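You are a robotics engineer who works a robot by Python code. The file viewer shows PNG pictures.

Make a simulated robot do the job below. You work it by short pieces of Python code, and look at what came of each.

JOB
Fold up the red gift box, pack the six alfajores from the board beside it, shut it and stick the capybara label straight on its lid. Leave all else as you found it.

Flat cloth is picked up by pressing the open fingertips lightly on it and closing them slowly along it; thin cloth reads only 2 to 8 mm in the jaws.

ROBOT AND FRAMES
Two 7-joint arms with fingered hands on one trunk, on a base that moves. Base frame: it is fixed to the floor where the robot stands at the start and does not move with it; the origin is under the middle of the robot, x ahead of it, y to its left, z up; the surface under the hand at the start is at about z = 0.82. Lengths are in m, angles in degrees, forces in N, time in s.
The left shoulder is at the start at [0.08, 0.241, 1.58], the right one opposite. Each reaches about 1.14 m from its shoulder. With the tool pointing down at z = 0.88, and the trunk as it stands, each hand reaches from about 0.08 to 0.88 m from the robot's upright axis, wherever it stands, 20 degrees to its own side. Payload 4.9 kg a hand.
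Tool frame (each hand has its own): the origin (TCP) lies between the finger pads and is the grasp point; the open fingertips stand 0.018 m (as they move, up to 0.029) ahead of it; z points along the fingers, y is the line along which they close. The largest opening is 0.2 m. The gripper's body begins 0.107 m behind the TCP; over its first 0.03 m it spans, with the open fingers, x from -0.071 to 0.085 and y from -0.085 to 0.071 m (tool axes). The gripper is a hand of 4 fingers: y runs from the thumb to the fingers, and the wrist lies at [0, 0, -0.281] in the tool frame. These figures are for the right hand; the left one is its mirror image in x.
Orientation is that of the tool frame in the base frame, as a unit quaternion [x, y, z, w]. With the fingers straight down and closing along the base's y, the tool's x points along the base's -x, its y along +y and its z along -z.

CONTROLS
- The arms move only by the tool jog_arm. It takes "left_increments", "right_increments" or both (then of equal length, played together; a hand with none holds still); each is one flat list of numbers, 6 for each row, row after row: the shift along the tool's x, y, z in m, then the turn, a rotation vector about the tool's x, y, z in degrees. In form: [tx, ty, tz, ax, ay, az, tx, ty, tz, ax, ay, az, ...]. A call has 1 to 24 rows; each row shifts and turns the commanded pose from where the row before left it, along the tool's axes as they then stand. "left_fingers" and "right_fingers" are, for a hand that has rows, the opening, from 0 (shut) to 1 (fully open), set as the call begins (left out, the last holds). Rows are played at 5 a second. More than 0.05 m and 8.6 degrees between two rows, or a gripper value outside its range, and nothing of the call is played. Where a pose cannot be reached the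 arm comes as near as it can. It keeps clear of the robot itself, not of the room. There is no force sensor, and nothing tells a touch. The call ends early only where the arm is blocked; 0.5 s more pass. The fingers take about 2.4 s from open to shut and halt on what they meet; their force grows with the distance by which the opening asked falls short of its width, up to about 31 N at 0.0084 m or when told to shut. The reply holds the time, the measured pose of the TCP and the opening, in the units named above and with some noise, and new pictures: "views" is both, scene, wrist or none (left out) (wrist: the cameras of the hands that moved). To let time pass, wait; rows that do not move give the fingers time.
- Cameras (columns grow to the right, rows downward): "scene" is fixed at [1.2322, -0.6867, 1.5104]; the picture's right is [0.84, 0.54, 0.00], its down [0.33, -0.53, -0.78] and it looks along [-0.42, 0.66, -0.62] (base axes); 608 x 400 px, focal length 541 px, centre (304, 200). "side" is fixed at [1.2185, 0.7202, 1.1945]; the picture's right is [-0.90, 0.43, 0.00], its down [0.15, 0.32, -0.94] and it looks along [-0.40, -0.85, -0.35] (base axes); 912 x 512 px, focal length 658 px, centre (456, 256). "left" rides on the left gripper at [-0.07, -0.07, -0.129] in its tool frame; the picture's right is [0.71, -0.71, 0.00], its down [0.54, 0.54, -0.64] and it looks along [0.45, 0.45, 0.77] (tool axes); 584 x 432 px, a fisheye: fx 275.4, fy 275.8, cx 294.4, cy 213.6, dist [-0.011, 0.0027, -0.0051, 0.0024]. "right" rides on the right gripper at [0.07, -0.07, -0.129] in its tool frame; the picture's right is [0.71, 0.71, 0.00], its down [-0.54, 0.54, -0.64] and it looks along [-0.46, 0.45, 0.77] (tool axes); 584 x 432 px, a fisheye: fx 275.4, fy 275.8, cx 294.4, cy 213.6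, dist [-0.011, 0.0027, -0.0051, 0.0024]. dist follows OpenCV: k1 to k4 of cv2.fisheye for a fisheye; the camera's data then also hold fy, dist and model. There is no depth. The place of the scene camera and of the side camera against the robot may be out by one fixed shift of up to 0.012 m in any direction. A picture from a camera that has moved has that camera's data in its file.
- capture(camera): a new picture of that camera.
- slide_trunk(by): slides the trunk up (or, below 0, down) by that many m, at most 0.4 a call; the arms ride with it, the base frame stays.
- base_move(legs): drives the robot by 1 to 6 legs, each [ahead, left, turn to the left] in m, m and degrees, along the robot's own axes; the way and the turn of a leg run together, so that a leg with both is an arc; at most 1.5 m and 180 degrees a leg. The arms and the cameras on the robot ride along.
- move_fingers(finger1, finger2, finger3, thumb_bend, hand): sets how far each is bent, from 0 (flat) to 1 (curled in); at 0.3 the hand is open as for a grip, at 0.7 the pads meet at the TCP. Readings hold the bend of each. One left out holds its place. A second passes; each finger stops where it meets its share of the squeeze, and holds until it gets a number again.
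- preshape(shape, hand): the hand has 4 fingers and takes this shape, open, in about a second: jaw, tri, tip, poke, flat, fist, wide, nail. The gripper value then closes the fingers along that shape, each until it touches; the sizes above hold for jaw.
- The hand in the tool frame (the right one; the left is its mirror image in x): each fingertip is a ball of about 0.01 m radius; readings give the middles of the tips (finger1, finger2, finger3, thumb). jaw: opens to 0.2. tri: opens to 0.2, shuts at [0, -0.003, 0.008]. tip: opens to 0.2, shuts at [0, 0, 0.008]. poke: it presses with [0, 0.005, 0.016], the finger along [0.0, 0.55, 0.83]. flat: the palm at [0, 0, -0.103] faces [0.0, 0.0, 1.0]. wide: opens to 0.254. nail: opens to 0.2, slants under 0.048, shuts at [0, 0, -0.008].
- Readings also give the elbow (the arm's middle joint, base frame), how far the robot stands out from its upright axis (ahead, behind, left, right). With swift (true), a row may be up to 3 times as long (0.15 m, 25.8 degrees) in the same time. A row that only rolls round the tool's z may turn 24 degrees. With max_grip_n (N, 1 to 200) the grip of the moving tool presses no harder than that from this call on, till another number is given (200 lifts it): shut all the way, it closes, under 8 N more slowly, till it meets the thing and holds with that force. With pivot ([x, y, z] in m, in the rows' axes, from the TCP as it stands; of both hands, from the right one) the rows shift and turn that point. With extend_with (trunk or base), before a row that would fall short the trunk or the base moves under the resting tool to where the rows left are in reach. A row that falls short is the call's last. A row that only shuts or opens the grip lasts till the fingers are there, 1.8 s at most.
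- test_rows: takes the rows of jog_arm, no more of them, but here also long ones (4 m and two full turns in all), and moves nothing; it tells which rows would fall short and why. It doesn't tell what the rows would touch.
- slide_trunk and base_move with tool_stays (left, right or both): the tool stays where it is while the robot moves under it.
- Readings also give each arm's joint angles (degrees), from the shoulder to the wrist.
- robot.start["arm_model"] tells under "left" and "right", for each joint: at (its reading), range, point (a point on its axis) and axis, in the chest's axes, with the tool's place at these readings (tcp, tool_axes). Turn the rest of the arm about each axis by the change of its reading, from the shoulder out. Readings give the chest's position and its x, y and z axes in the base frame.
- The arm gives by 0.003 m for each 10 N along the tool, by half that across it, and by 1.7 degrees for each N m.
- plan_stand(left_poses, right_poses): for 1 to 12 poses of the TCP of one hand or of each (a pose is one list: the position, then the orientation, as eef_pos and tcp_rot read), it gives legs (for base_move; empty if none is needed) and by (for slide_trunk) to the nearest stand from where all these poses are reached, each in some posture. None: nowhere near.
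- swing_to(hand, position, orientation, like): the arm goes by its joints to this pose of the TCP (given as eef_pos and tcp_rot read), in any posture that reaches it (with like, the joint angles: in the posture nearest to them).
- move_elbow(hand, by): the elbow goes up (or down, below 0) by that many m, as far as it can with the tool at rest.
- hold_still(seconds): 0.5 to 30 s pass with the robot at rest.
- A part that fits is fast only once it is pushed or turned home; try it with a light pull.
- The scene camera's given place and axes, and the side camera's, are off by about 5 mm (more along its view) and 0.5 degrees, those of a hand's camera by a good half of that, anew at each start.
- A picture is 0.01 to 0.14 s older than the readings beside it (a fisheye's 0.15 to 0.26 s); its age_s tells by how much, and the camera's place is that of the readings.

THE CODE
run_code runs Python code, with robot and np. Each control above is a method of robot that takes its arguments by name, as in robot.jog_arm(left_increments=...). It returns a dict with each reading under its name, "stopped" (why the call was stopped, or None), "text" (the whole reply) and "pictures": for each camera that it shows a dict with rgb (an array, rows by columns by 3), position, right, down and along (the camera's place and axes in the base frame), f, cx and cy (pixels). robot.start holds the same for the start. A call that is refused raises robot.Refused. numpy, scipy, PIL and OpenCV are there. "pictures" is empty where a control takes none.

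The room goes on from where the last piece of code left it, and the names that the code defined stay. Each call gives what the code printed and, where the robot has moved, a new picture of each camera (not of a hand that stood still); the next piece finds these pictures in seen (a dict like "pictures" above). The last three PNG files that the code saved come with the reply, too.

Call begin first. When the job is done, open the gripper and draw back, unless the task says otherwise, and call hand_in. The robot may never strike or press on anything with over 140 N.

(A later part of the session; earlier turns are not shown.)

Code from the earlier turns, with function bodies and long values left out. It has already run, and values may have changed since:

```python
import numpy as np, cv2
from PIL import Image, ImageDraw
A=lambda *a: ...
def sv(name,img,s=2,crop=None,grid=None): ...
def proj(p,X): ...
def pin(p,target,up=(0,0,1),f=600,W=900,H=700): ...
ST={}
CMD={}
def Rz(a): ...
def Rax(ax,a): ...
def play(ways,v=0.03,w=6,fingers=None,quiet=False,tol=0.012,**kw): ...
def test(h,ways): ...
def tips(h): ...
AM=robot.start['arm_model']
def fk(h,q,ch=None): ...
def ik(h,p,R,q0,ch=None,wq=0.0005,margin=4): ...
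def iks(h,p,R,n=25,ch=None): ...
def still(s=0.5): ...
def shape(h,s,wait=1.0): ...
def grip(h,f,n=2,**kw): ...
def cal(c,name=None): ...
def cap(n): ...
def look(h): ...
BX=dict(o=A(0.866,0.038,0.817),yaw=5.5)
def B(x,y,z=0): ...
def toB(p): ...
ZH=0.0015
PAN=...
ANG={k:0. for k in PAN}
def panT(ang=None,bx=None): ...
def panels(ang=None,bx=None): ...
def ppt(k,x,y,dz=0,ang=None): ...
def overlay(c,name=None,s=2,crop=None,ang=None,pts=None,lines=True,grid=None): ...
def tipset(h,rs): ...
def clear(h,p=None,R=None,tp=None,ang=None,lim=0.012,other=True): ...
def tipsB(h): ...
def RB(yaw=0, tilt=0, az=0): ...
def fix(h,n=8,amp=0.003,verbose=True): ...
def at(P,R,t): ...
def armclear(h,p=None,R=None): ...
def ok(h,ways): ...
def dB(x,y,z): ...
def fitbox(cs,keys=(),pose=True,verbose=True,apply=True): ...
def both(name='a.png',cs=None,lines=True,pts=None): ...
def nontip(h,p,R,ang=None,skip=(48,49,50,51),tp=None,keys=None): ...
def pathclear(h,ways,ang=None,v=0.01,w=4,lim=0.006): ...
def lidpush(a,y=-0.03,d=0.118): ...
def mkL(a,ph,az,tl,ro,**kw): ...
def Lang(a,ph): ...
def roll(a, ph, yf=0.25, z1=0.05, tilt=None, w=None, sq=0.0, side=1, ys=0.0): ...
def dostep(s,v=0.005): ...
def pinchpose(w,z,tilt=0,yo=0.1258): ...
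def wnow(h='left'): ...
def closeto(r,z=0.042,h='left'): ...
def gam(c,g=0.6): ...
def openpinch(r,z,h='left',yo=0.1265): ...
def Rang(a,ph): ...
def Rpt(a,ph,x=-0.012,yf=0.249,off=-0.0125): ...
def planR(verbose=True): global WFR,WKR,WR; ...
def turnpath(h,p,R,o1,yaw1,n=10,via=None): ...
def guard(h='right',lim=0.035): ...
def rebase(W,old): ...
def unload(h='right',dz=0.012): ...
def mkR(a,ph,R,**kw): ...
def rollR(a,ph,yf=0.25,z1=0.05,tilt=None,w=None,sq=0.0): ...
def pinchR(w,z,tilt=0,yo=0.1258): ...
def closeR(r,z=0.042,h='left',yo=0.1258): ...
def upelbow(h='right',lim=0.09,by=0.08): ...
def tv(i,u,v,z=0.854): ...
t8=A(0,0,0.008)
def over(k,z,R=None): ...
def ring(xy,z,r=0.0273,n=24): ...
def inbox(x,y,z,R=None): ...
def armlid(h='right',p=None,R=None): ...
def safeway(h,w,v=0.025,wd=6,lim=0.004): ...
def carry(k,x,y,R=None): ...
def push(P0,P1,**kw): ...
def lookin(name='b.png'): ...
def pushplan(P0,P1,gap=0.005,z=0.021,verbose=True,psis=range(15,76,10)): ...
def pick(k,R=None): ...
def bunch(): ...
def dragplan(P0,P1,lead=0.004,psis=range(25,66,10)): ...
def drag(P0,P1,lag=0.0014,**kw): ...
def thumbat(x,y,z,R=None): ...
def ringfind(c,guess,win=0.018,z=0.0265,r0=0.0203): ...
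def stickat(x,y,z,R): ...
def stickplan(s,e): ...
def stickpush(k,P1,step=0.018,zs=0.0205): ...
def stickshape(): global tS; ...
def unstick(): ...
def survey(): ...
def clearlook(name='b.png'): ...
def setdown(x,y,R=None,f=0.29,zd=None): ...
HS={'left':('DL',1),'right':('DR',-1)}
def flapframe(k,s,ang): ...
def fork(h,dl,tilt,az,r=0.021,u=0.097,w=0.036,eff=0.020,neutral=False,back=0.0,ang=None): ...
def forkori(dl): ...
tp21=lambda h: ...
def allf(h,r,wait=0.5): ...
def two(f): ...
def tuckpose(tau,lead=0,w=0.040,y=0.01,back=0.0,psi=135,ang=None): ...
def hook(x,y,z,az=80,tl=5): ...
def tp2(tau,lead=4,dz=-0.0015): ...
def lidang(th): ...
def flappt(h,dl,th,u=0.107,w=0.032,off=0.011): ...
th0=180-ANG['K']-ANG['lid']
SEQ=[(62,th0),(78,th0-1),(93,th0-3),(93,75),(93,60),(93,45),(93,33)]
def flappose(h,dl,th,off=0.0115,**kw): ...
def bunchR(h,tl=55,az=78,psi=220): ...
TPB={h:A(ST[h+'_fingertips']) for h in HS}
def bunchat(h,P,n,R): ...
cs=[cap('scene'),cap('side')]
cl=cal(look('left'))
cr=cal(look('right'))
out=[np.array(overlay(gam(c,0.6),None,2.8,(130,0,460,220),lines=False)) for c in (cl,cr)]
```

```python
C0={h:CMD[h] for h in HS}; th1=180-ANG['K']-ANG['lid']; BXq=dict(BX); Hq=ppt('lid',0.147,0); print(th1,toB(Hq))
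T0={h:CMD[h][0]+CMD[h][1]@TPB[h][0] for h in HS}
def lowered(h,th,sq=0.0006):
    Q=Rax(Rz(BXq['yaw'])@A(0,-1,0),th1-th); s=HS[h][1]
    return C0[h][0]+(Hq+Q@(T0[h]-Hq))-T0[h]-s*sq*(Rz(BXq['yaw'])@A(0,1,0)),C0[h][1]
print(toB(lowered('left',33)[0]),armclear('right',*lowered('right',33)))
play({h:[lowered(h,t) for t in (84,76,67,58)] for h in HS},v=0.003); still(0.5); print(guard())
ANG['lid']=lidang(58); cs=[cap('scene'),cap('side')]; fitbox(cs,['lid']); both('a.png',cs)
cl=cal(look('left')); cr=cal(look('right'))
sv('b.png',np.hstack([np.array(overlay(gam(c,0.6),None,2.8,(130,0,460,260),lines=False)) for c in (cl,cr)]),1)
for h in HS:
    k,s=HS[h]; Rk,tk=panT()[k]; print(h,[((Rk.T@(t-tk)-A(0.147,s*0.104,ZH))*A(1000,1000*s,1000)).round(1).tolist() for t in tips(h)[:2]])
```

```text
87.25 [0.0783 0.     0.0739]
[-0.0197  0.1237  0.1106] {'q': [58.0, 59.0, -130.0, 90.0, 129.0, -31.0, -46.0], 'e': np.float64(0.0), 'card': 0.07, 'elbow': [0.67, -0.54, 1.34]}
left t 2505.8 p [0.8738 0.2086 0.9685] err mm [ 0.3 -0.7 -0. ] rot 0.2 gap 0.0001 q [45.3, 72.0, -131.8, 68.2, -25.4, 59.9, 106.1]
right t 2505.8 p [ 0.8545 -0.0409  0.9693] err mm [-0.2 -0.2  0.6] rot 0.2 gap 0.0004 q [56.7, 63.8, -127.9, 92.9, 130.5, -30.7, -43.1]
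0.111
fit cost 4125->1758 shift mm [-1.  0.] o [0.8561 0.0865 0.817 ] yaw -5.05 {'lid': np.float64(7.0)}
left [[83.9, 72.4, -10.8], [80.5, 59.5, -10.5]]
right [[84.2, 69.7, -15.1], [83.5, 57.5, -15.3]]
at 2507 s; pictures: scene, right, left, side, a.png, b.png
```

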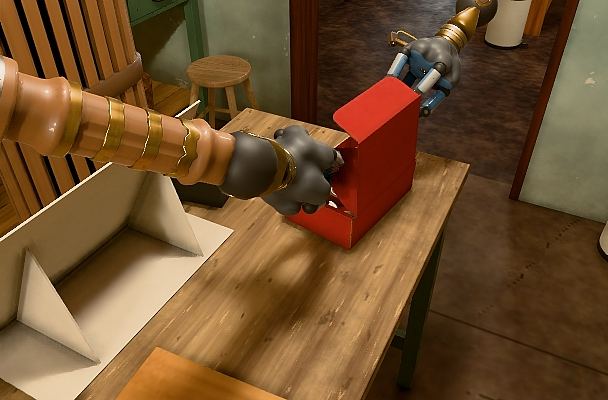

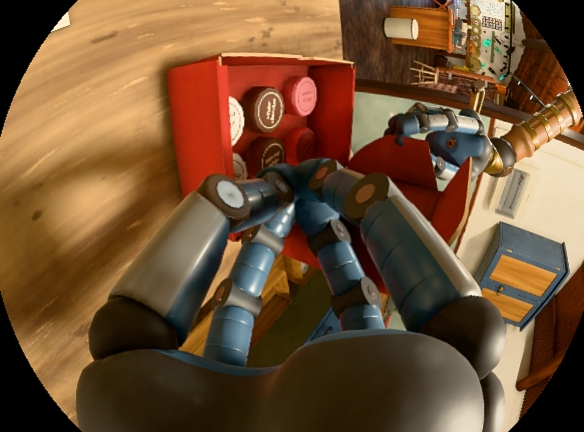

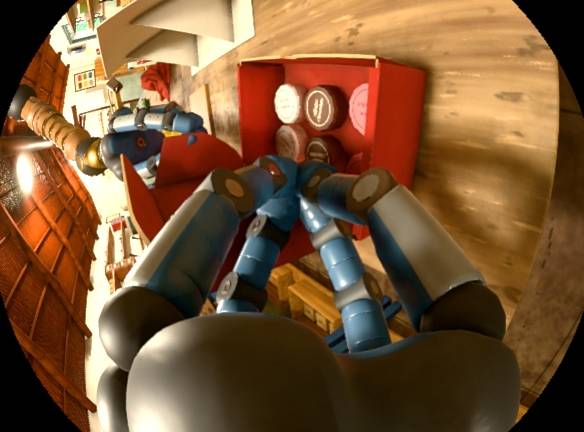

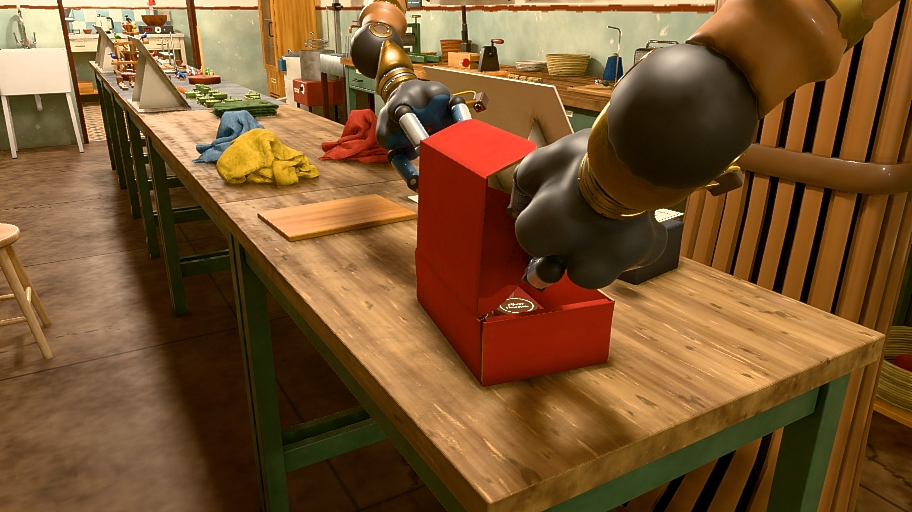

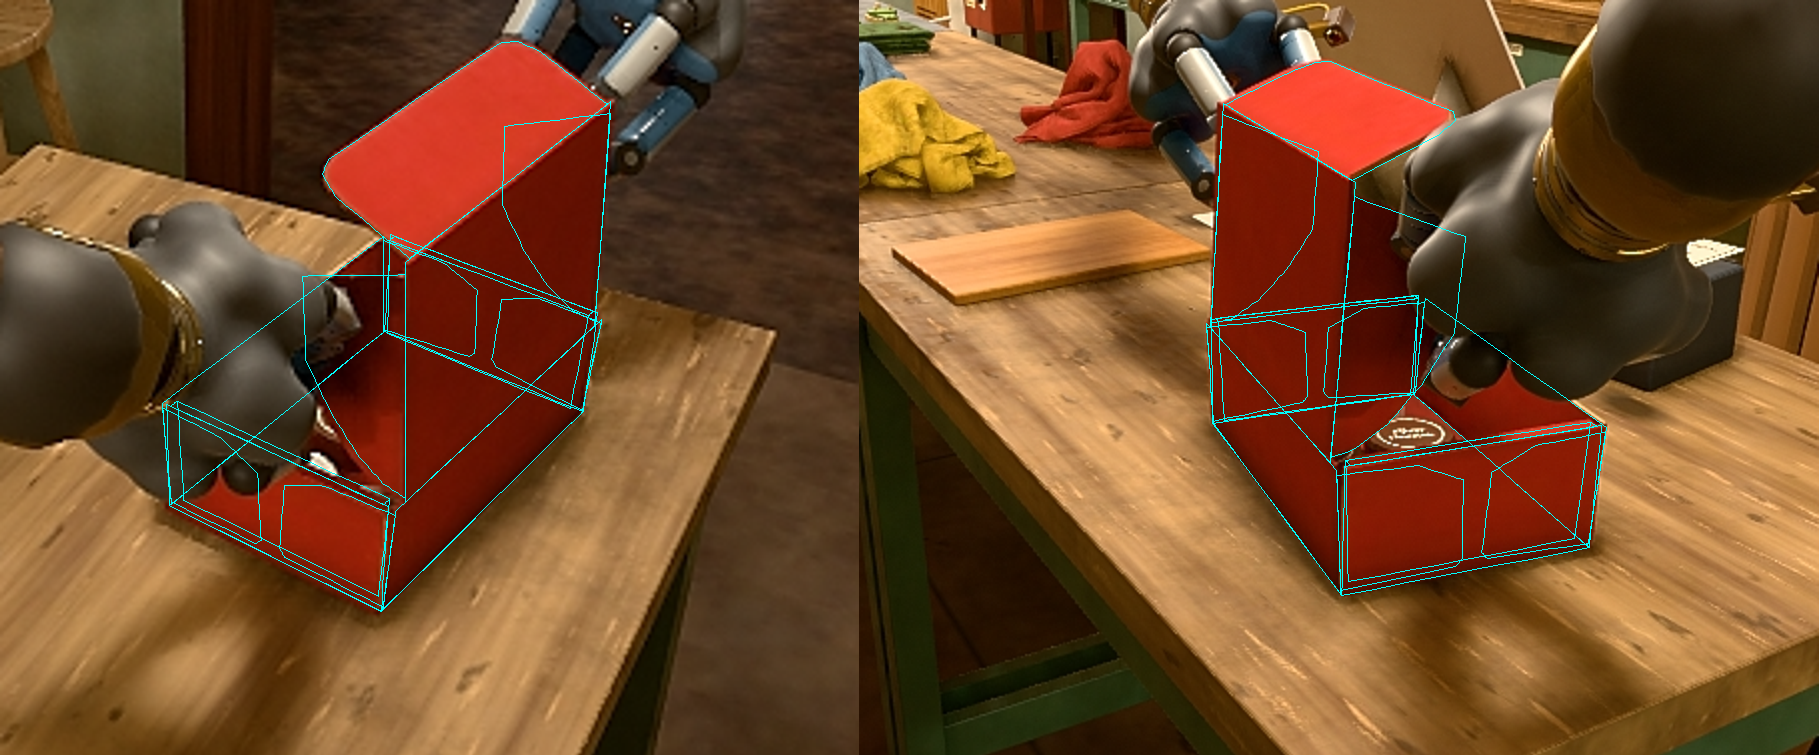

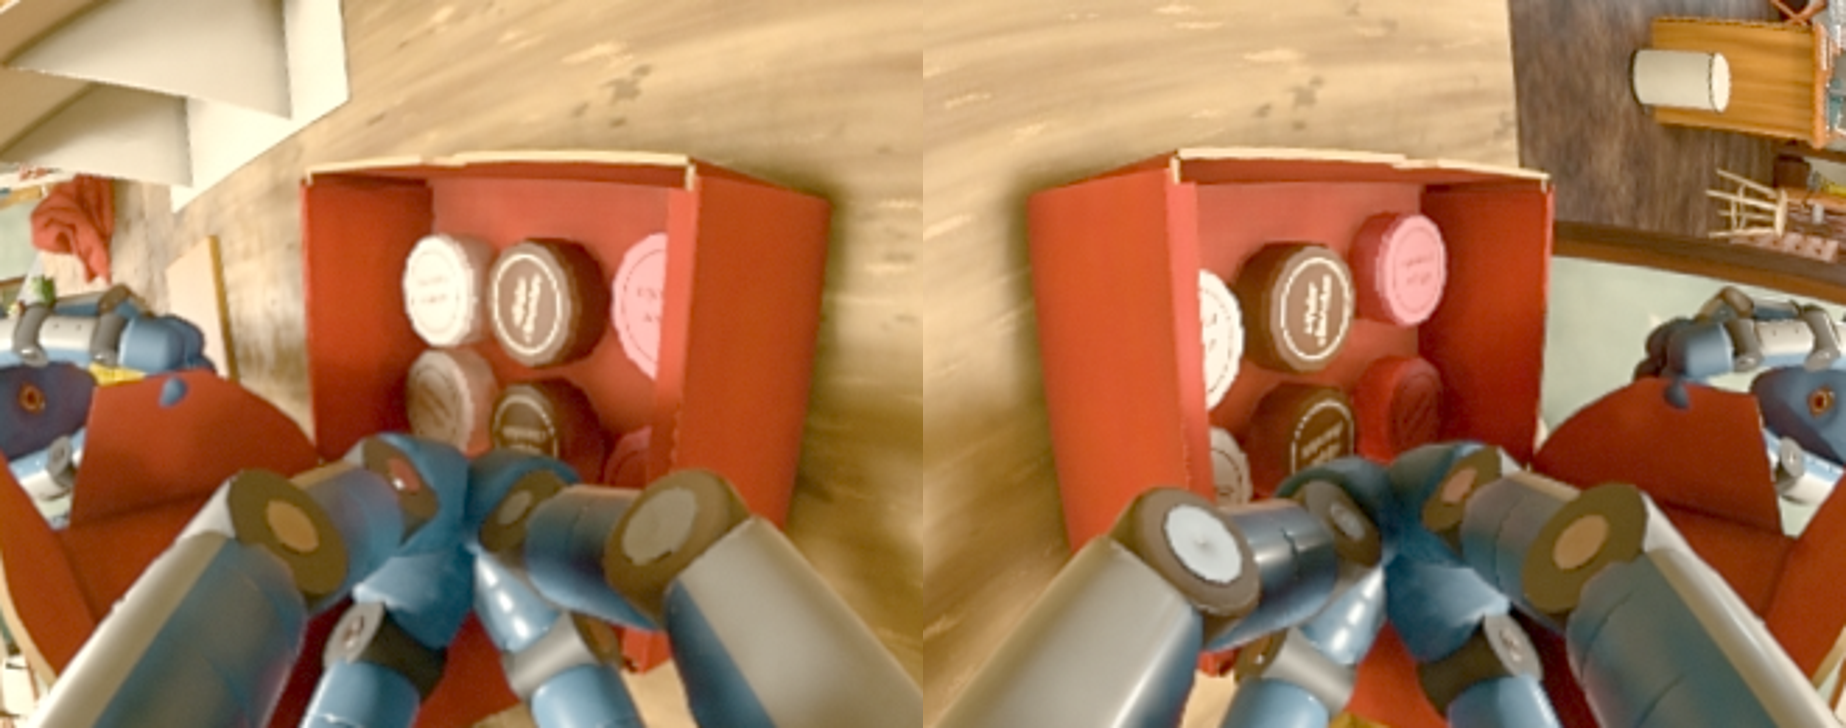

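```python
thn=180-ANG['K']-ANG['lid']
def fp(h,dl,w=0.042,u=0.088,off=0.0108): return flappose(h,dl,thn,u=u,w=w,off=off)
for h in HS:
    for dl in (93,104,114):
        (p,R),an=fp(h,dl); print(h,dl,(toB(p)*1000).round(0),clear(h,p,R,ang=an,lim=0.012,other=False),nontip(h,p,R,an,skip=(12,25,38,51,11,24,37,50)))
play({h:[fp(h,92)[0]] for h in HS},v=0.004,quiet=True); still(0.5)
cs=[cap('scene'),cap('side')]; fitbox(cs,['lid']); thn=180-ANG['K']-ANG['lid']
play({h:[fp(h,d)[0] for d in (98,104)] for h in HS},v=0.002,quiet=True); still(0.5)
ANG.update(DL=104,DR=104); cs=[cap('scene'),cap('side')]; fitbox(cs,['lid']); thn=180-ANG['K']-ANG['lid']
play({h:[fp(h,d)[0] for d in (113,)] for h in HS},v=0.002); still(0.5); print(guard())
ANG.update(DL=113,DR=113); cs=[cap('scene'),cap('side')]; fitbox(cs,['lid'])
cl=cal(look('left')); cr=cal(look('right'))
sv('b.png',np.hstack([np.array(overlay(gam(c,0.6),None,2.8,(130,0,460,260))) for c in (cl,cr)]),1)
for h in HS:
    k,s=HS[h]; Rk,tk=panT()[k]; print(h,[((Rk.T@(t-tk)-A(0.147,s*0.104,ZH))*A(1000,1000*s,1000)).round(1).tolist() for t in tips(h)[:2]])
```

```text
left 93 [ 31. 125. 159.] {'DL': (-1.2, 25)} ('DL', (2.8, 22))
left 104 [ 30. 118. 159.] {'lid': (10.7, 20), 'DL': (-1.3, 25)} ('DL', (0.2, 22))
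left 114 [ 30. 111. 159.] {'lid': (4.6, 18), 'DL': (-2.3, 22)} ('DL', (-2.3, 22))
right 93 [  30. -125.  158.] {'DR': (0.5, 25)} ('DR', (4.4, 22))
right 104 [  29. -118.  158.] {'lid': (8.8, 18), 'DR': (0.6, 25)} ('DR', (2.0, 22))
right 114 [  23. -108.  158.] {'lid': (0.9, 18), 'DR': (-0.4, 22), 'T': (8.4, 18)} ('DR', (-0.4, 22))
fit cost 3314->1547 shift mm [ 2.  -0.5] o [0.8581 0.086  0.817 ] yaw -4.90 {'lid': np.float64(-3.0)}
fit cost 5828->1529 shift mm [13.   0.5] o [0.8711 0.0865 0.817 ] yaw -5.35 {'lid': np.float64(-5.0)}
left t 2515.2 p [0.9301 0.1925 0.9856] err mm [ 0.1 -0.6  1.5] rot 0.4 gap 0.0001 q [38.1, 71.5, -128.3, 58.4, -23.5, 65.8, 106.8]
right t 2515.2 p [ 0.9009 -0.0276  0.9825] err mm [-1.8 -1.4 -0.6] rot 0.2 gap 0.0004 q [52.7, 63.7, -123.2, 88.2, 131.7, -33.2, -41.5]
0.143
fit cost 4424->1705 shift mm [9. 1.] o [0.8801 0.0875 0.817 ] yaw -5.35 {'lid': np.float64(-4.5)}
left [[89.1, 56.2, -16.5], [88.3, 43.8, -11.5]]
right [[82.1, 61.6, -21.1], [83.7, 50.0, -17.4]]
at 2517 s; pictures: scene, right, left, side, b.png
```

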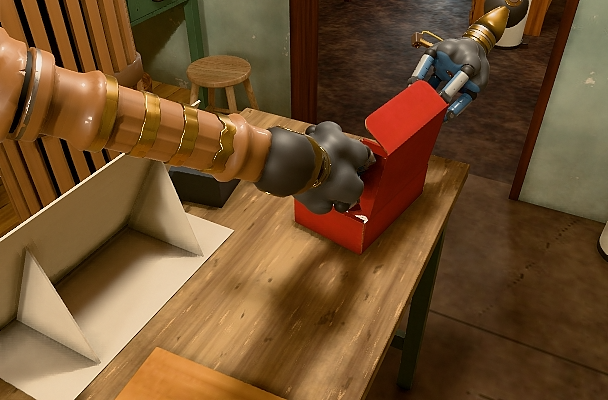

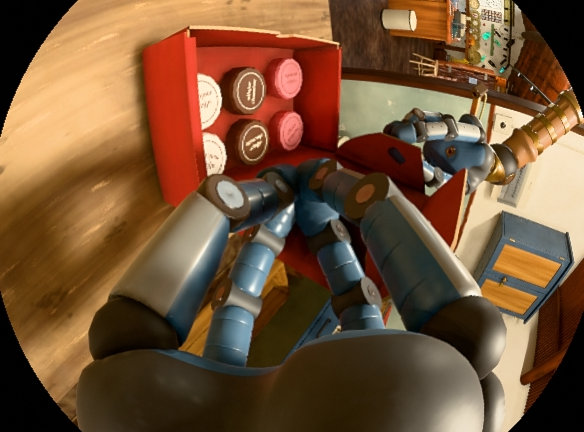

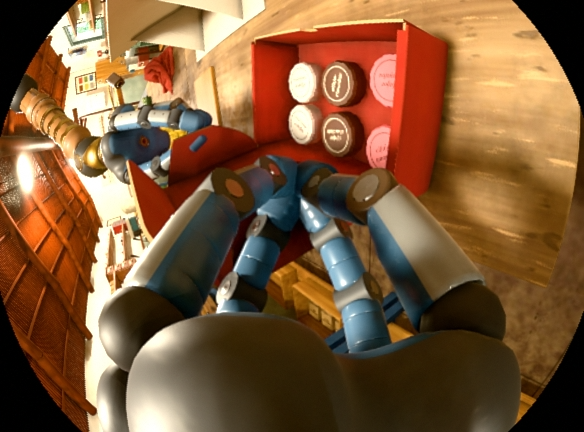

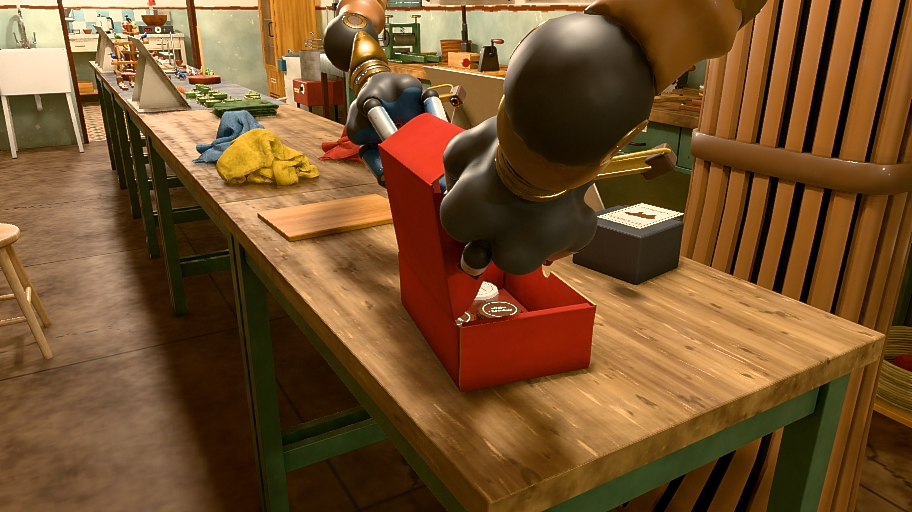

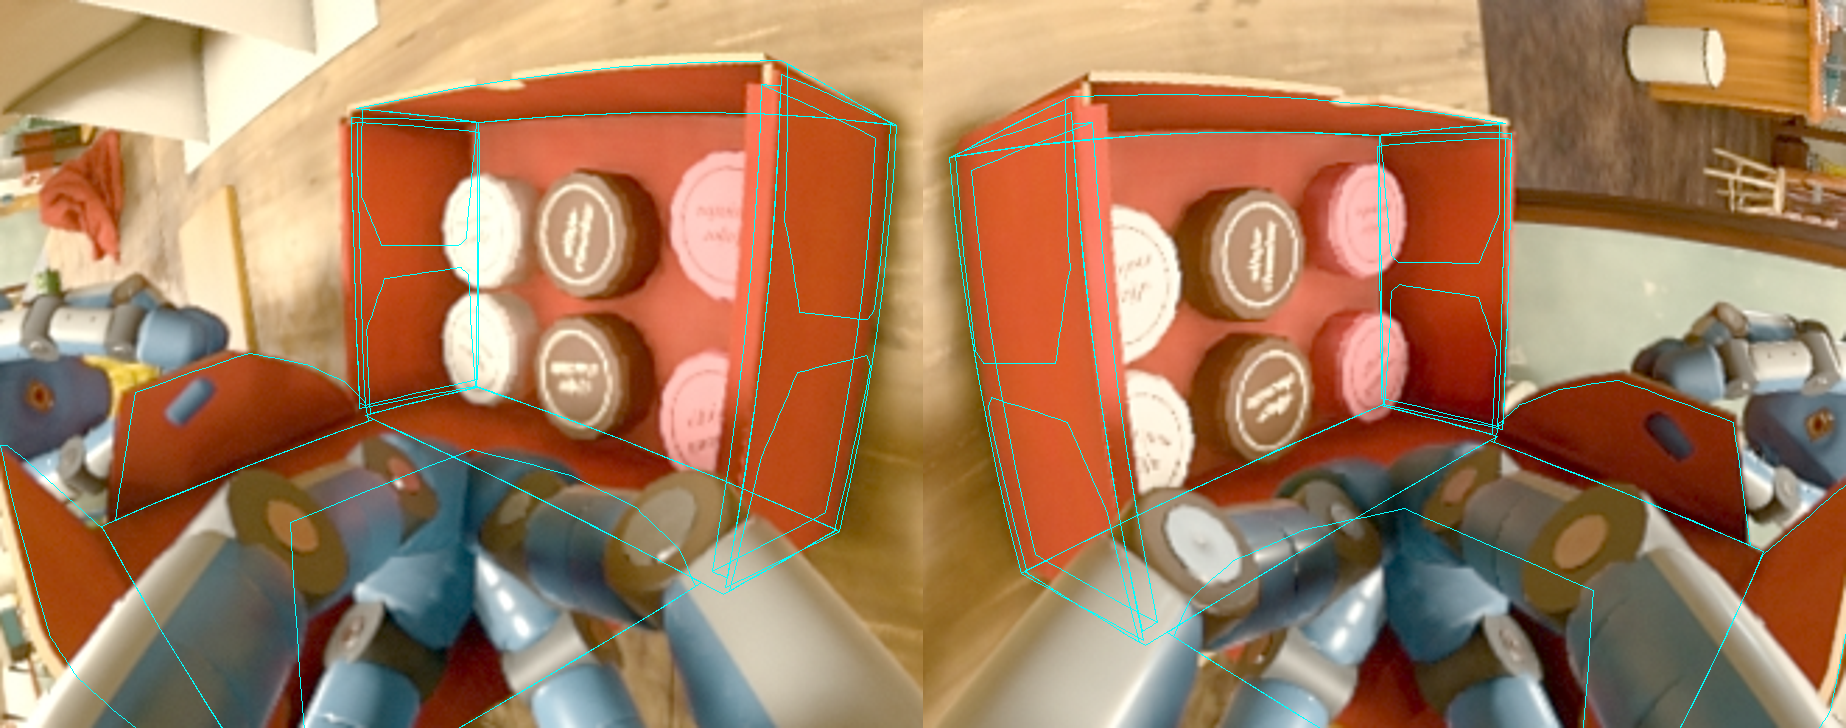

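```python
print(tipsB('left'),tipsB('right'))
th0=180-ANG['K']-ANG['lid']; print(th0)
for h in ('left','right'):
    for dl in (113,100,85,70):
        (p,R),an=flappose(h,dl,th0,u=0.085,w=0.05); print(h,dl,toB(p)*1000, toB(CMD[h][0])*1000)
```

```text
[[ 32.2669  97.2385 169.8279]
 [ 45.3782  97.4753 167.2749]
 [ 46.0393 105.3328 157.329 ]
 [ 33.2552 107.4419 161.2161]] [[  24.6234  -99.4052  163.7698]
 [  36.8438 -100.4541  163.8148]
 [  37.8432 -106.5202  151.8945]
 [  25.5216 -108.3779  155.1481]]
97.5
left 113 [ 39.9079 109.1247 164.8021] [ 39.8164 109.7717 167.0543]
left 100 [ 39.9017 119.5447 164.8029] [ 39.8164 109.7717 167.0543]
left 85 [ 42.5237 132.5661 164.4578] [ 39.8164 109.7717 167.0543]
left 70 [ 48.9352 146.0703 163.6137] [ 39.8164 109.7717 167.0543]
right 113 [  33.1692 -106.748   163.8451] [  33.0768 -111.0643  166.0898]
right 100 [  38.997  -119.4824  164.0493] [  33.0768 -111.0643  166.0898]
right 85 [  41.6496 -132.2278  163.7001] [  33.0768 -111.0643  166.0898]
right 70 [  48.0945 -145.8757  162.8516] [  33.0768 -111.0643  166.0898]
at 2517 s; pictures: none, as the robot has not moved
```

```python
w={h:[(CMD[h][0]+dB(0.004,s*0.025,0),CMD[h][1]),(CMD[h][0]+dB(0.004,s*0.06,0.005),CMD[h][1])] for h,s in (('left',1),('right',-1))}
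for h in w:
    print(h,armclear(h,*w[h][-1]) if h=='right' else '')
    test(h,w[h])
play(w,v=0.006)
still(1.0)
cs=[cap('scene'),cap('side')]
ANG.update(DL=85,DR=85,lid=0)
fitbox(cs,('lid','DL','DR','T'))
both('a.png',cs)
```

```text
left 
every row is in reach
left fingertips at the last pose, as now bent (base frame): [[0.93, 0.242, 0.991], [0.943, 0.241, 0.988], [0.945, 0.249, 0.977], [0.933, 0.251, 0.981]]
right {'q': [58.0, 65.0, -123.0, 88.0, 133.0, -38.0, -45.0], 'e': np.float64(0.0), 'card': 0.138, 'elbow': [0.68, -0.56, 1.38]}
every row is in reach
right fingertips at the last pose, as now bent (base frame): [[0.892, -0.075, 0.989], [0.905, -0.077, 0.987], [0.906, -0.083, 0.976], [0.893, -0.084, 0.979]]
left t 2519.2 p [0.9409 0.2528 0.9893] err mm [1.3 0.3 0.2] rot 0.4 gap 0.0001 q [38.8, 70.9, -127.8, 50.2, -23.3, 73.3, 103.4]
right t 2519.2 p [ 0.8999 -0.0882  0.9857] err mm [-1.2 -1.9 -2.4] rot 0.3 gap 0.0004 q [58.8, 64.9, -123.9, 88.6, 132.7, -38.0, -45.4]
fit cost 930->889 shift mm [ 0.5 -0.5] o [0.8806 0.087  0.817 ] yaw -5.50 {'lid': np.float64(0.0), 'DL': np.float64(85.0), 'DR': np.float64(85.0), 'T': np.float64(62.0)}
at 2520 s; pictures: scene, right, left, side, a.png
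```

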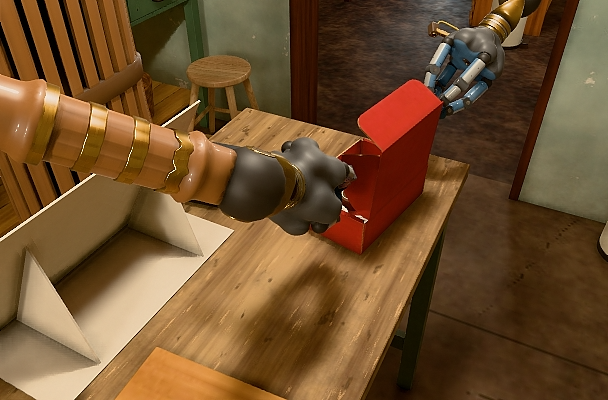

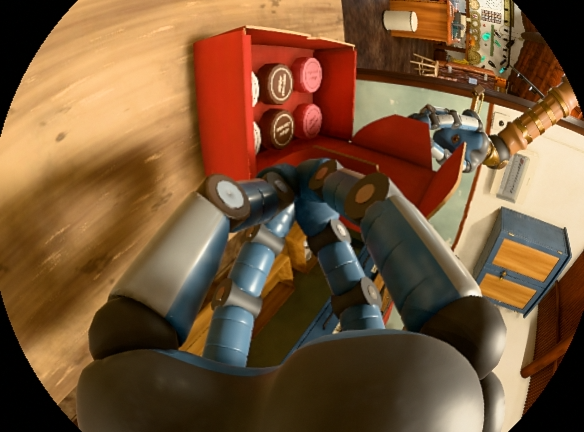

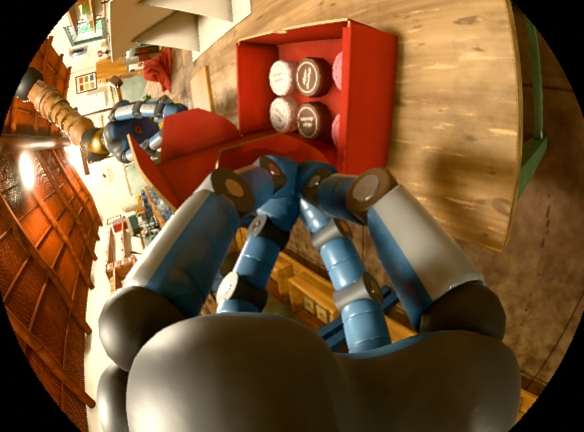

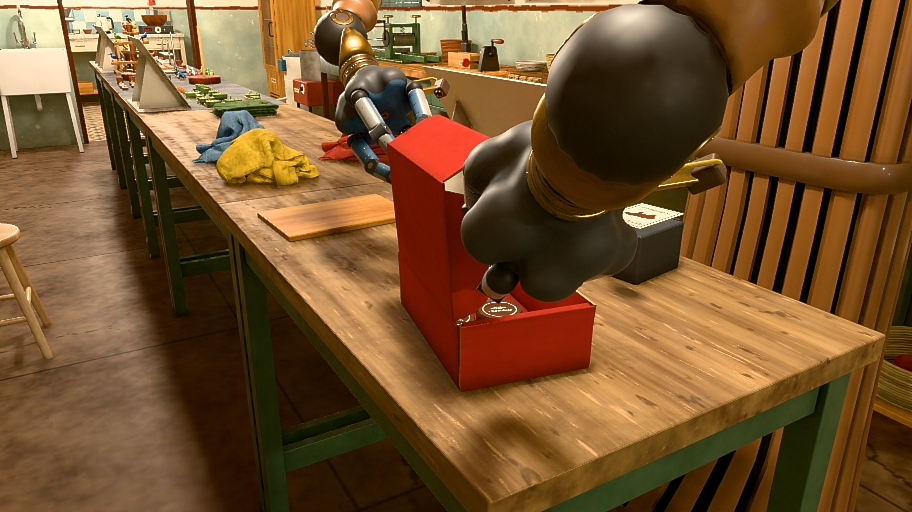

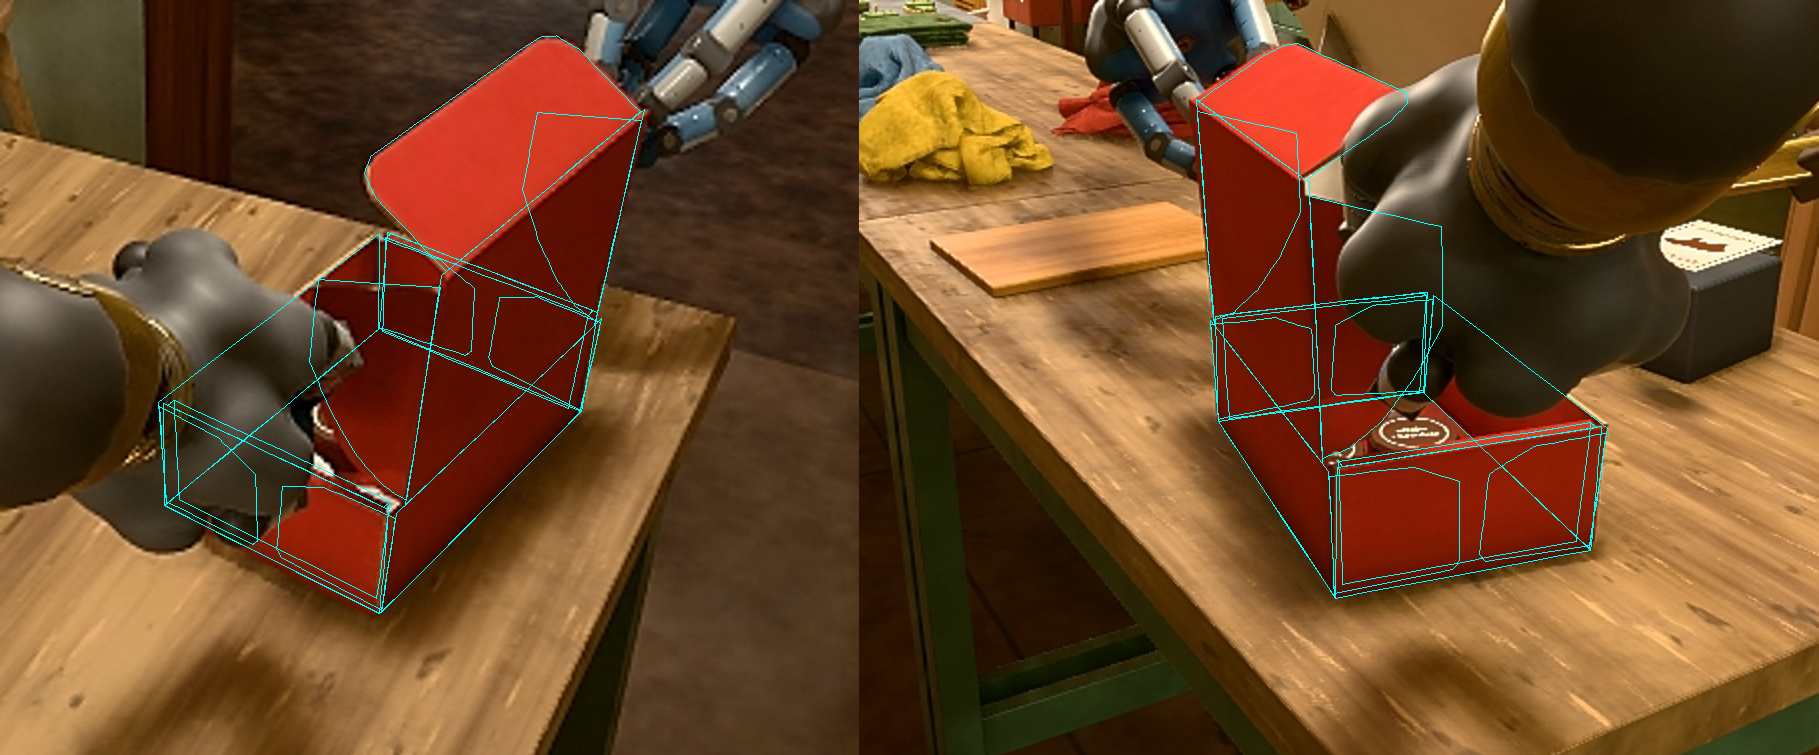

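```python
print(PAN['DL'][3])
def flapview(c,name,tgt,f=900,dls=(75,85,95),W=900,H=700):
    pv=pin(c,tgt,f=f,W=W,H=H); im=Image.fromarray(gam(pv['rgb']) if False else pv['rgb']); d=ImageDraw.Draw(im)
    for dl,col in zip(dls,[(255,255,0),(0,255,255),(0,255,0)]):
        P=panels({'DL':dl,'DR':dl})
        for k in ('DL','DR'):
            uv=proj(pv,P[k]); d.line([tuple(p) for p in np.r_[uv,uv[:1]]],fill=col)
    for k in ('lid','T','Lr','Rr','F'):
        uv=proj(pv,panels()[k]); d.line([tuple(p) for p in np.r_[uv,uv[:1]]],fill=(255,255,255))
    if name: im.save(name)
    return im
cl=look('left'); cr=look('right')
print(toB(cl['position']),toB(cr['position']))
a=flapview(cl,None,B(0.04,0,0.15),f=650); b=flapview(cr,None,B(0.04,0,0.15),f=650)
sv('a.png',np.hstack([np.array(a),np.array(b)]),1)
```

```text
[(0.15, 0.104), (0.153, 0.118), (0.165, 0.135), (0.185, 0.152), (0.212, 0.168), (0.263, 0.168), (0.285, 0.104)]
[-0.0324  0.2879  0.2586] [-0.0432 -0.2857  0.2509]
at 2521 s; pictures: scene, side, a.png
```

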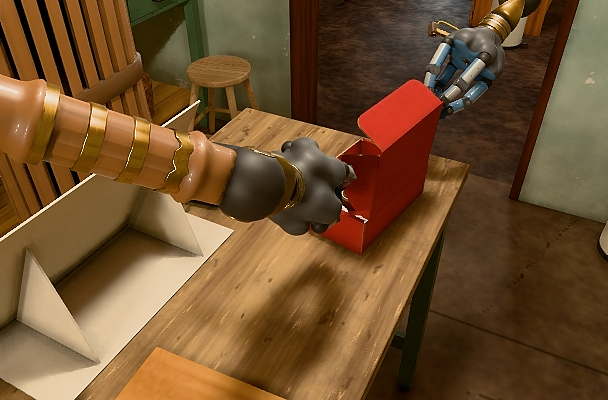

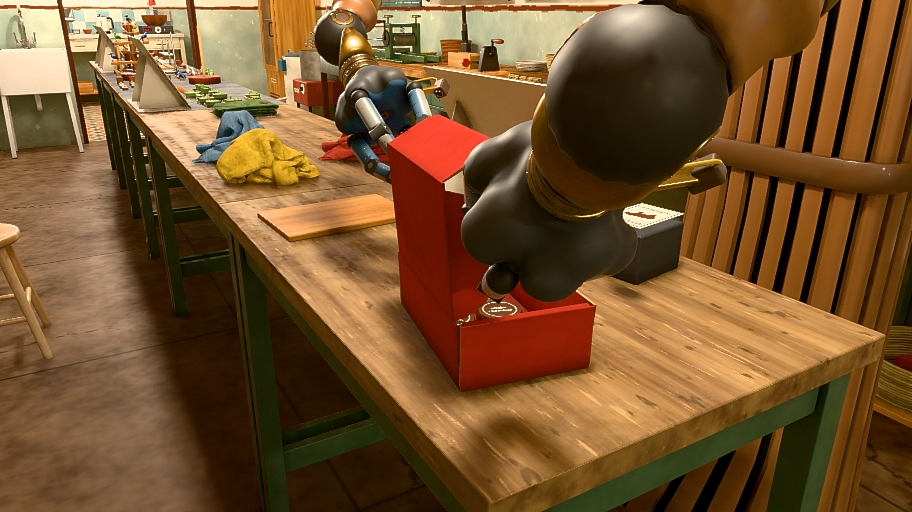

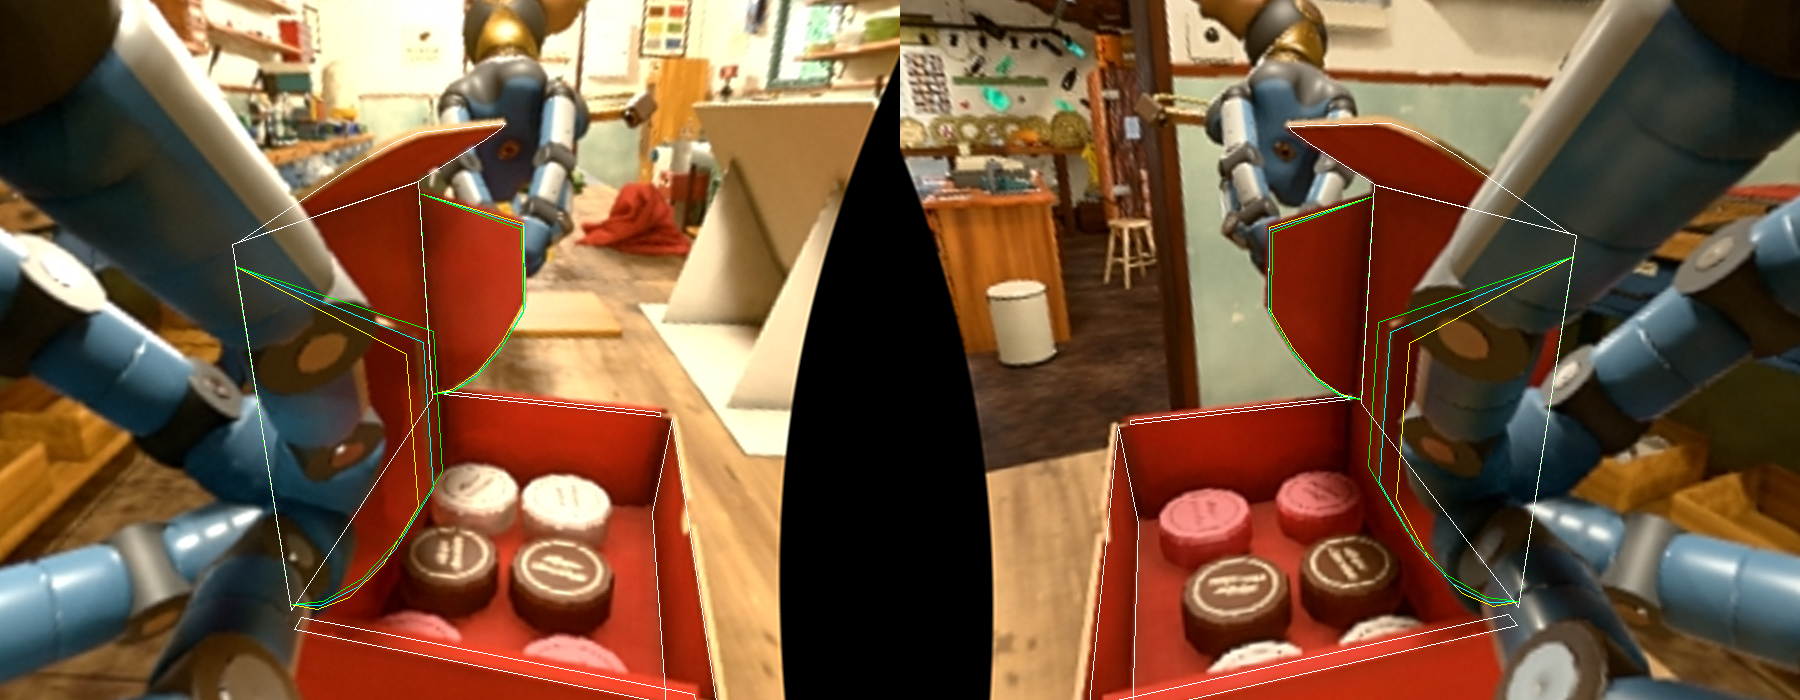

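```python
def enh(img,lo=2,hi=98):
    g=img[...,0].astype(np.float32)+img[...,1].astype(np.float32)*1.0
    m=img[...,0]>2*img[...,1].astype(np.float32)
    a,b=np.percentile(g[m],[lo,hi]); return np.repeat(np.clip((g-a)/(b-a)*255,0,255).astype(np.uint8)[...,None],3,-1)
out=[]
for c,k,s in ((cl,'DL',1),(cr,'DR',-1)):
    pv=pin(c,B(0.03,s*0.104,0.145),f=1100,W=450,H=800)
    e=enh(pv['rgb']); im=Image.fromarray(e); d=ImageDraw.Draw(im)
    for dl,col in zip((75,85,95),[(255,255,0),(0,255,255),(0,255,0)]):
        uv=proj(pv,panels({k:dl})[k])
        for u,v in uv[3:6]: d.ellipse([u-2,v-2,u+2,v+2],fill=col)
    out+=[pv['rgb'],np.array(im)]
sv('a.png',np.hstack(out),1)
```

```text
at 2521 s; pictures: a.png
```

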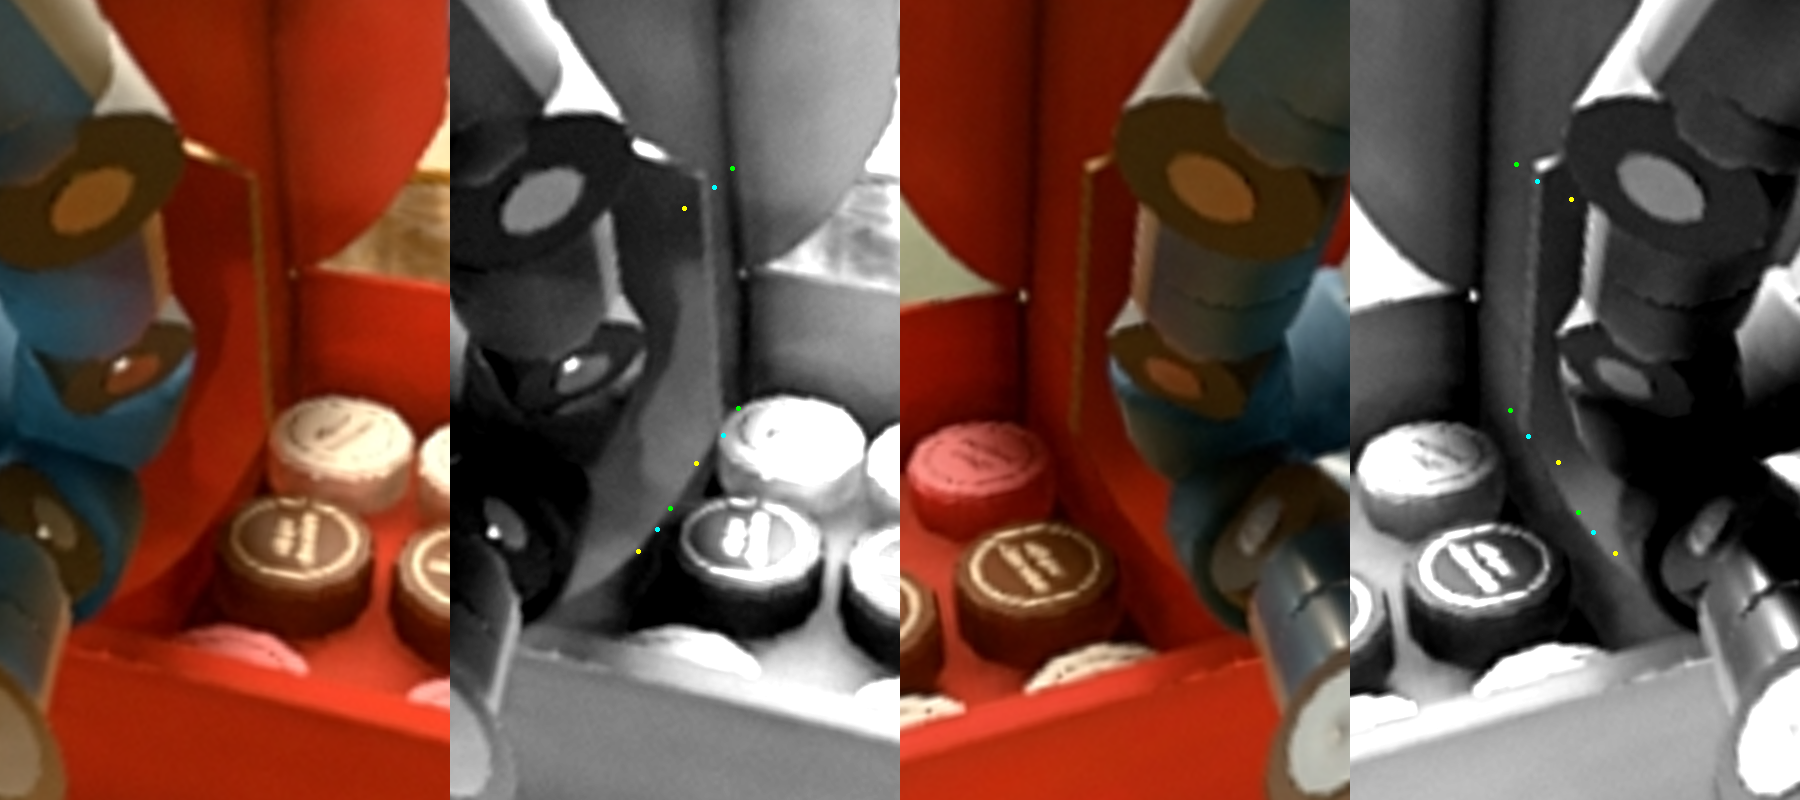

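```python
ANG.update(DL=84,DR=86)
RHO=0.012
def cr2(th,tau):
    # crease point, lid dir, lid outer normal, tuck dir, tuck outer normal in box x-z
    an={'lid':lidang(th),'T':tau}
    Hh=toB(ppt('lid',0.147,0,0,ang=an))[[0,2]]; C=toB(ppt('lid',0.292,0,0,ang=an))[[0,2]]
    a=np.radians(th); b=np.radians(th-tau)
    return Hh,C,A(-np.cos(a),np.sin(a)),A(np.sin(a),np.cos(a)),A(-np.cos(b),np.sin(b)),A(np.sin(b),np.cos(b))
def strad(th,tau,w,r=0.044,tilt=None,psi=225,y=0.0,gapT=0.0,gapL=0.0):
    Hh,C,el,nl,et,nt=cr2(th,tau); L=r*np.sqrt(2)
    Pt=C+w*et+(RHO+gapT)*nt
    if tilt is None:
        h=(RHO+gapL)-(Pt-C)@nl; d=-np.sqrt(L*L-h*h)*el+h*nl; tilt=np.degrees(np.arctan2(d[1],d[0]))
    d=L*A(np.cos(np.radians(tilt)),np.sin(np.radians(tilt))); M=Pt+d/2; Pl=Pt+d
    R=RB(psi,tilt,180)
    return at(B(M[0],y,M[1]),R,t8),R,dict(tilt=round(tilt,1),Pt=np.round(Pt*1000,1),Pl=np.round(Pl*1000,1),wl=round(float(-(Pl-C)@el*1000),1),gl=round(float(((Pl-C)@nl-RHO)*1000),1),D=round(float(np.linalg.norm(Pt-Hh)*1000),1))
print(cr2(93,62)[:2])
SEQ=[(93,62,0.025,0),(80,67,0.025,0),(65,72,0.025,0),(50,72,0.028,None),(48,72,0.045,None),(45,85,0.05,None),(38,99,0.048,None),(30,99,0.045,None),(24,99,0.038,None),(18,97,0.025,None),(12,95,0.012,None)]
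for s in SEQ: print(s,strad(s[0],s[1],s[2],tilt=s[3])[2])
print(ST['trunk travel left (down, up)'],AM['left']['range'])
for psi in (45,135,225,315):
    P=[strad(s[0],s[1],s[2],tilt=s[3],psi=psi)[:2] for s in SEQ]
    res=[]
    for q in iks('left',*P[0],n=14):
        qs=[q]; ok_=True
        for p,R in P[1:]:
            q,e=ik('left',p,R,qs[-1]); qs.append(q); ok_&=e<0.002
        qs=np.array(qs); lo,hi=A(AM['left']['range']).T
        if ok_: res.append((round(float(min((qs-lo).min(),(hi-qs).min()))),np.round(qs[0]).tolist(),np.round(qs[7]).tolist(),np.round(fk('left',qs[7])[2][3],2).tolist()))
    print(psi); [print('  ',x) for x in sorted(res,reverse=True)[:6]]
```

```text
(array([0.0783, 0.0739]), array([0.0859, 0.2187]))
(93, 62, 0.025, 0) {'tilt': 0, 'Pt': array([ 70.6, 241.9]), 'Pl': array([132.9, 241.9]), 'wl': -25.6, 'gl': 33.7, 'D': 168.1}
(80, 67, 0.025, 0) {'tilt': 0, 'Pt': array([ 31.5, 234. ]), 'Pl': array([ 93.7, 234. ]), 'wl': -10.0, 'gl': 31.0, 'D': 166.8}
(65, 72, 0.025, 0) {'tilt': 0, 'Pt': array([ -9.3, 214.2]), 'Pl': array([ 53. , 214.2]), 'wl': 7.2, 'gl': 24.3, 'D': 165.4}
(50, 72, 0.028, None) {'tilt': np.float64(-15.9), 'Pt': array([-45.4, 185.6]), 'Pl': array([ 14.5, 168.6]), 'wl': 31.4, 'gl': 0.0, 'D': 166.6}
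(48, 72, 0.045, None) {'tilt': np.float64(7.2), 'Pt': array([-64.7, 174.3]), 'Pl': array([ -3. , 182.1]), 'wl': 10.2, 'gl': 0.0, 'D': 174.7}
(45, 85, 0.05, None) {'tilt': np.float64(32.6), 'Pt': array([-70.3, 153.5]), 'Pl': array([-17.8, 187. ]), 'wl': -2.9, 'gl': -0.0, 'D': 168.5}
(38, 99, 0.048, None) {'tilt': np.float64(42.0), 'Pt': array([-69.7, 127. ]), 'Pl': array([-23.5, 168.7]), 'wl': 6.4, 'gl': 0.0, 'D': 157.3}
(30, 99, 0.045, None) {'tilt': np.float64(39.6), 'Pt': array([-74.6, 108.7]), 'Pl': array([-26.7, 148.4]), 'wl': 16.9, 'gl': 0.0, 'D': 156.8}
(24, 99, 0.038, None) {'tilt': np.float64(31.7), 'Pt': array([-75.6,  99.3]), 'Pl': array([-22.7, 132. ]), 'wl': 29.2, 'gl': 0.0, 'D': 156.0}
(18, 97, 0.025, None) {'tilt': np.float64(20.0), 'Pt': array([-76.2,  96.5]), 'Pl': array([-17.7, 117.7]), 'wl': 40.2, 'gl': 0.0, 'D': 156.1}
(12, 95, 0.012, None) {'tilt': np.float64(11.7), 'Pt': array([-76.9,  93.6]), 'Pl': array([-16. , 106.2]), 'wl': 46.1, 'gl': 0.0, 'D': 156.4}
[-0.608, 0.232] [[-107.0, 107.0], [-66.0, 124.0], [-147.0, 147.0], [2.0, 147.0], [-164.0, 164.0], [-115.0, 115.0], [-172.0, 172.0]]
45
   (4, [-49.0, 34.0, 46.0, 88.0, -25.0, -111.0, 123.0], [-102.0, 57.0, 137.0, 117.0, 2.0, -52.0, 66.0], [0.36, -0.15, 1.32])
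   (4, [-63.0, 71.0, 101.0, 88.0, -71.0, -79.0, 95.0], [-102.0, 57.0, 137.0, 117.0, 2.0, -52.0, 66.0], [0.36, -0.15, 1.32])
   (4, [-63.0, 53.0, 81.0, 88.0, -53.0, -96.0, 104.0], [-102.0, 57.0, 137.0, 117.0, 2.0, -52.0, 66.0], [0.36, -0.15, 1.32])
135
   (5, [25.0, 46.0, -71.0, 88.0, 44.0, -102.0, -95.0], [71.0, 41.0, -136.0, 117.0, -9.0, -68.0, -67.0], [0.46, 0.47, 1.23])
   (4, [13.0, 34.0, -46.0, 88.0, 25.0, -111.0, -109.0], [72.0, 41.0, -136.0, 117.0, -9.0, -68.0, -68.0], [0.45, 0.47, 1.23])
   (4, [13.0, 34.0, -46.0, 88.0, 25.0, -111.0, -109.0], [72.0, 41.0, -136.0, 117.0, -9.0, -68.0, -68.0], [0.45, 0.47, 1.23])
   (4, [13.0, 34.0, -46.0, 88.0, 25.0, -111.0, -109.0], [72.0, 41.0, -136.0, 117.0, -9.0, -68.0, -68.0], [0.45, 0.47, 1.23])
225
   (4, [14.0, 35.0, -49.0, 88.0, 27.0, -110.0, -17.0], [72.0, 41.0, -136.0, 117.0, -9.0, -68.0, 22.0], [0.45, 0.47, 1.23])
   (4, [13.0, 34.0, -46.0, 88.0, 25.0, -111.0, -19.0], [72.0, 41.0, -136.0, 117.0, -9.0, -68.0, 22.0], [0.45, 0.47, 1.23])
   (4, [13.0, 34.0, -46.0, 88.0, 25.0, -111.0, -19.0], [72.0, 41.0, -136.0, 117.0, -9.0, -68.0, 22.0], [0.45, 0.47, 1.23])
   (4, [-63.0, 53.0, 80.0, 88.0, -52.0, -97.0, -76.0], [-102.0, 57.0, 137.0, 117.0, 2.0, -52.0, -114.0], [0.36, -0.15, 1.32])
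315
   (10, [26.0, 74.0, -104.0, 88.0, 74.0, -76.0, 100.0], [51.0, 56.0, -137.0, 117.0, -5.0, -71.0, 137.0], [0.59, 0.49, 1.31])
   (4, [13.0, 34.0, -46.0, 88.0, 25.0, -111.0, 71.0], [72.0, 41.0, -136.0, 117.0, -9.0, -68.0, 112.0], [0.45, 0.47, 1.23])
   (4, [13.0, 34.0, -46.0, 88.0, 25.0, -111.0, 71.0], [72.0, 41.0, -136.0, 117.0, -9.0, -68.0, 112.0], [0.45, 0.47, 1.23])
   (4, [-49.0, 34.0, 46.0, 88.0, -25.0, -111.0, 33.0], [-102.0, 57.0, 137.0, 117.0, 2.0, -52.0, -24.0], [0.36, -0.15, 1.32])
   (4, [-64.0, 65.0, 94.0, 88.0, -65.0, -85.0, 8.0], [-102.0, 57.0, 137.0, 117.0, 2.0, -52.0, -24.0], [0.36, -0.15, 1.32])
at 2521 s; pictures: none, as the robot has not moved
```

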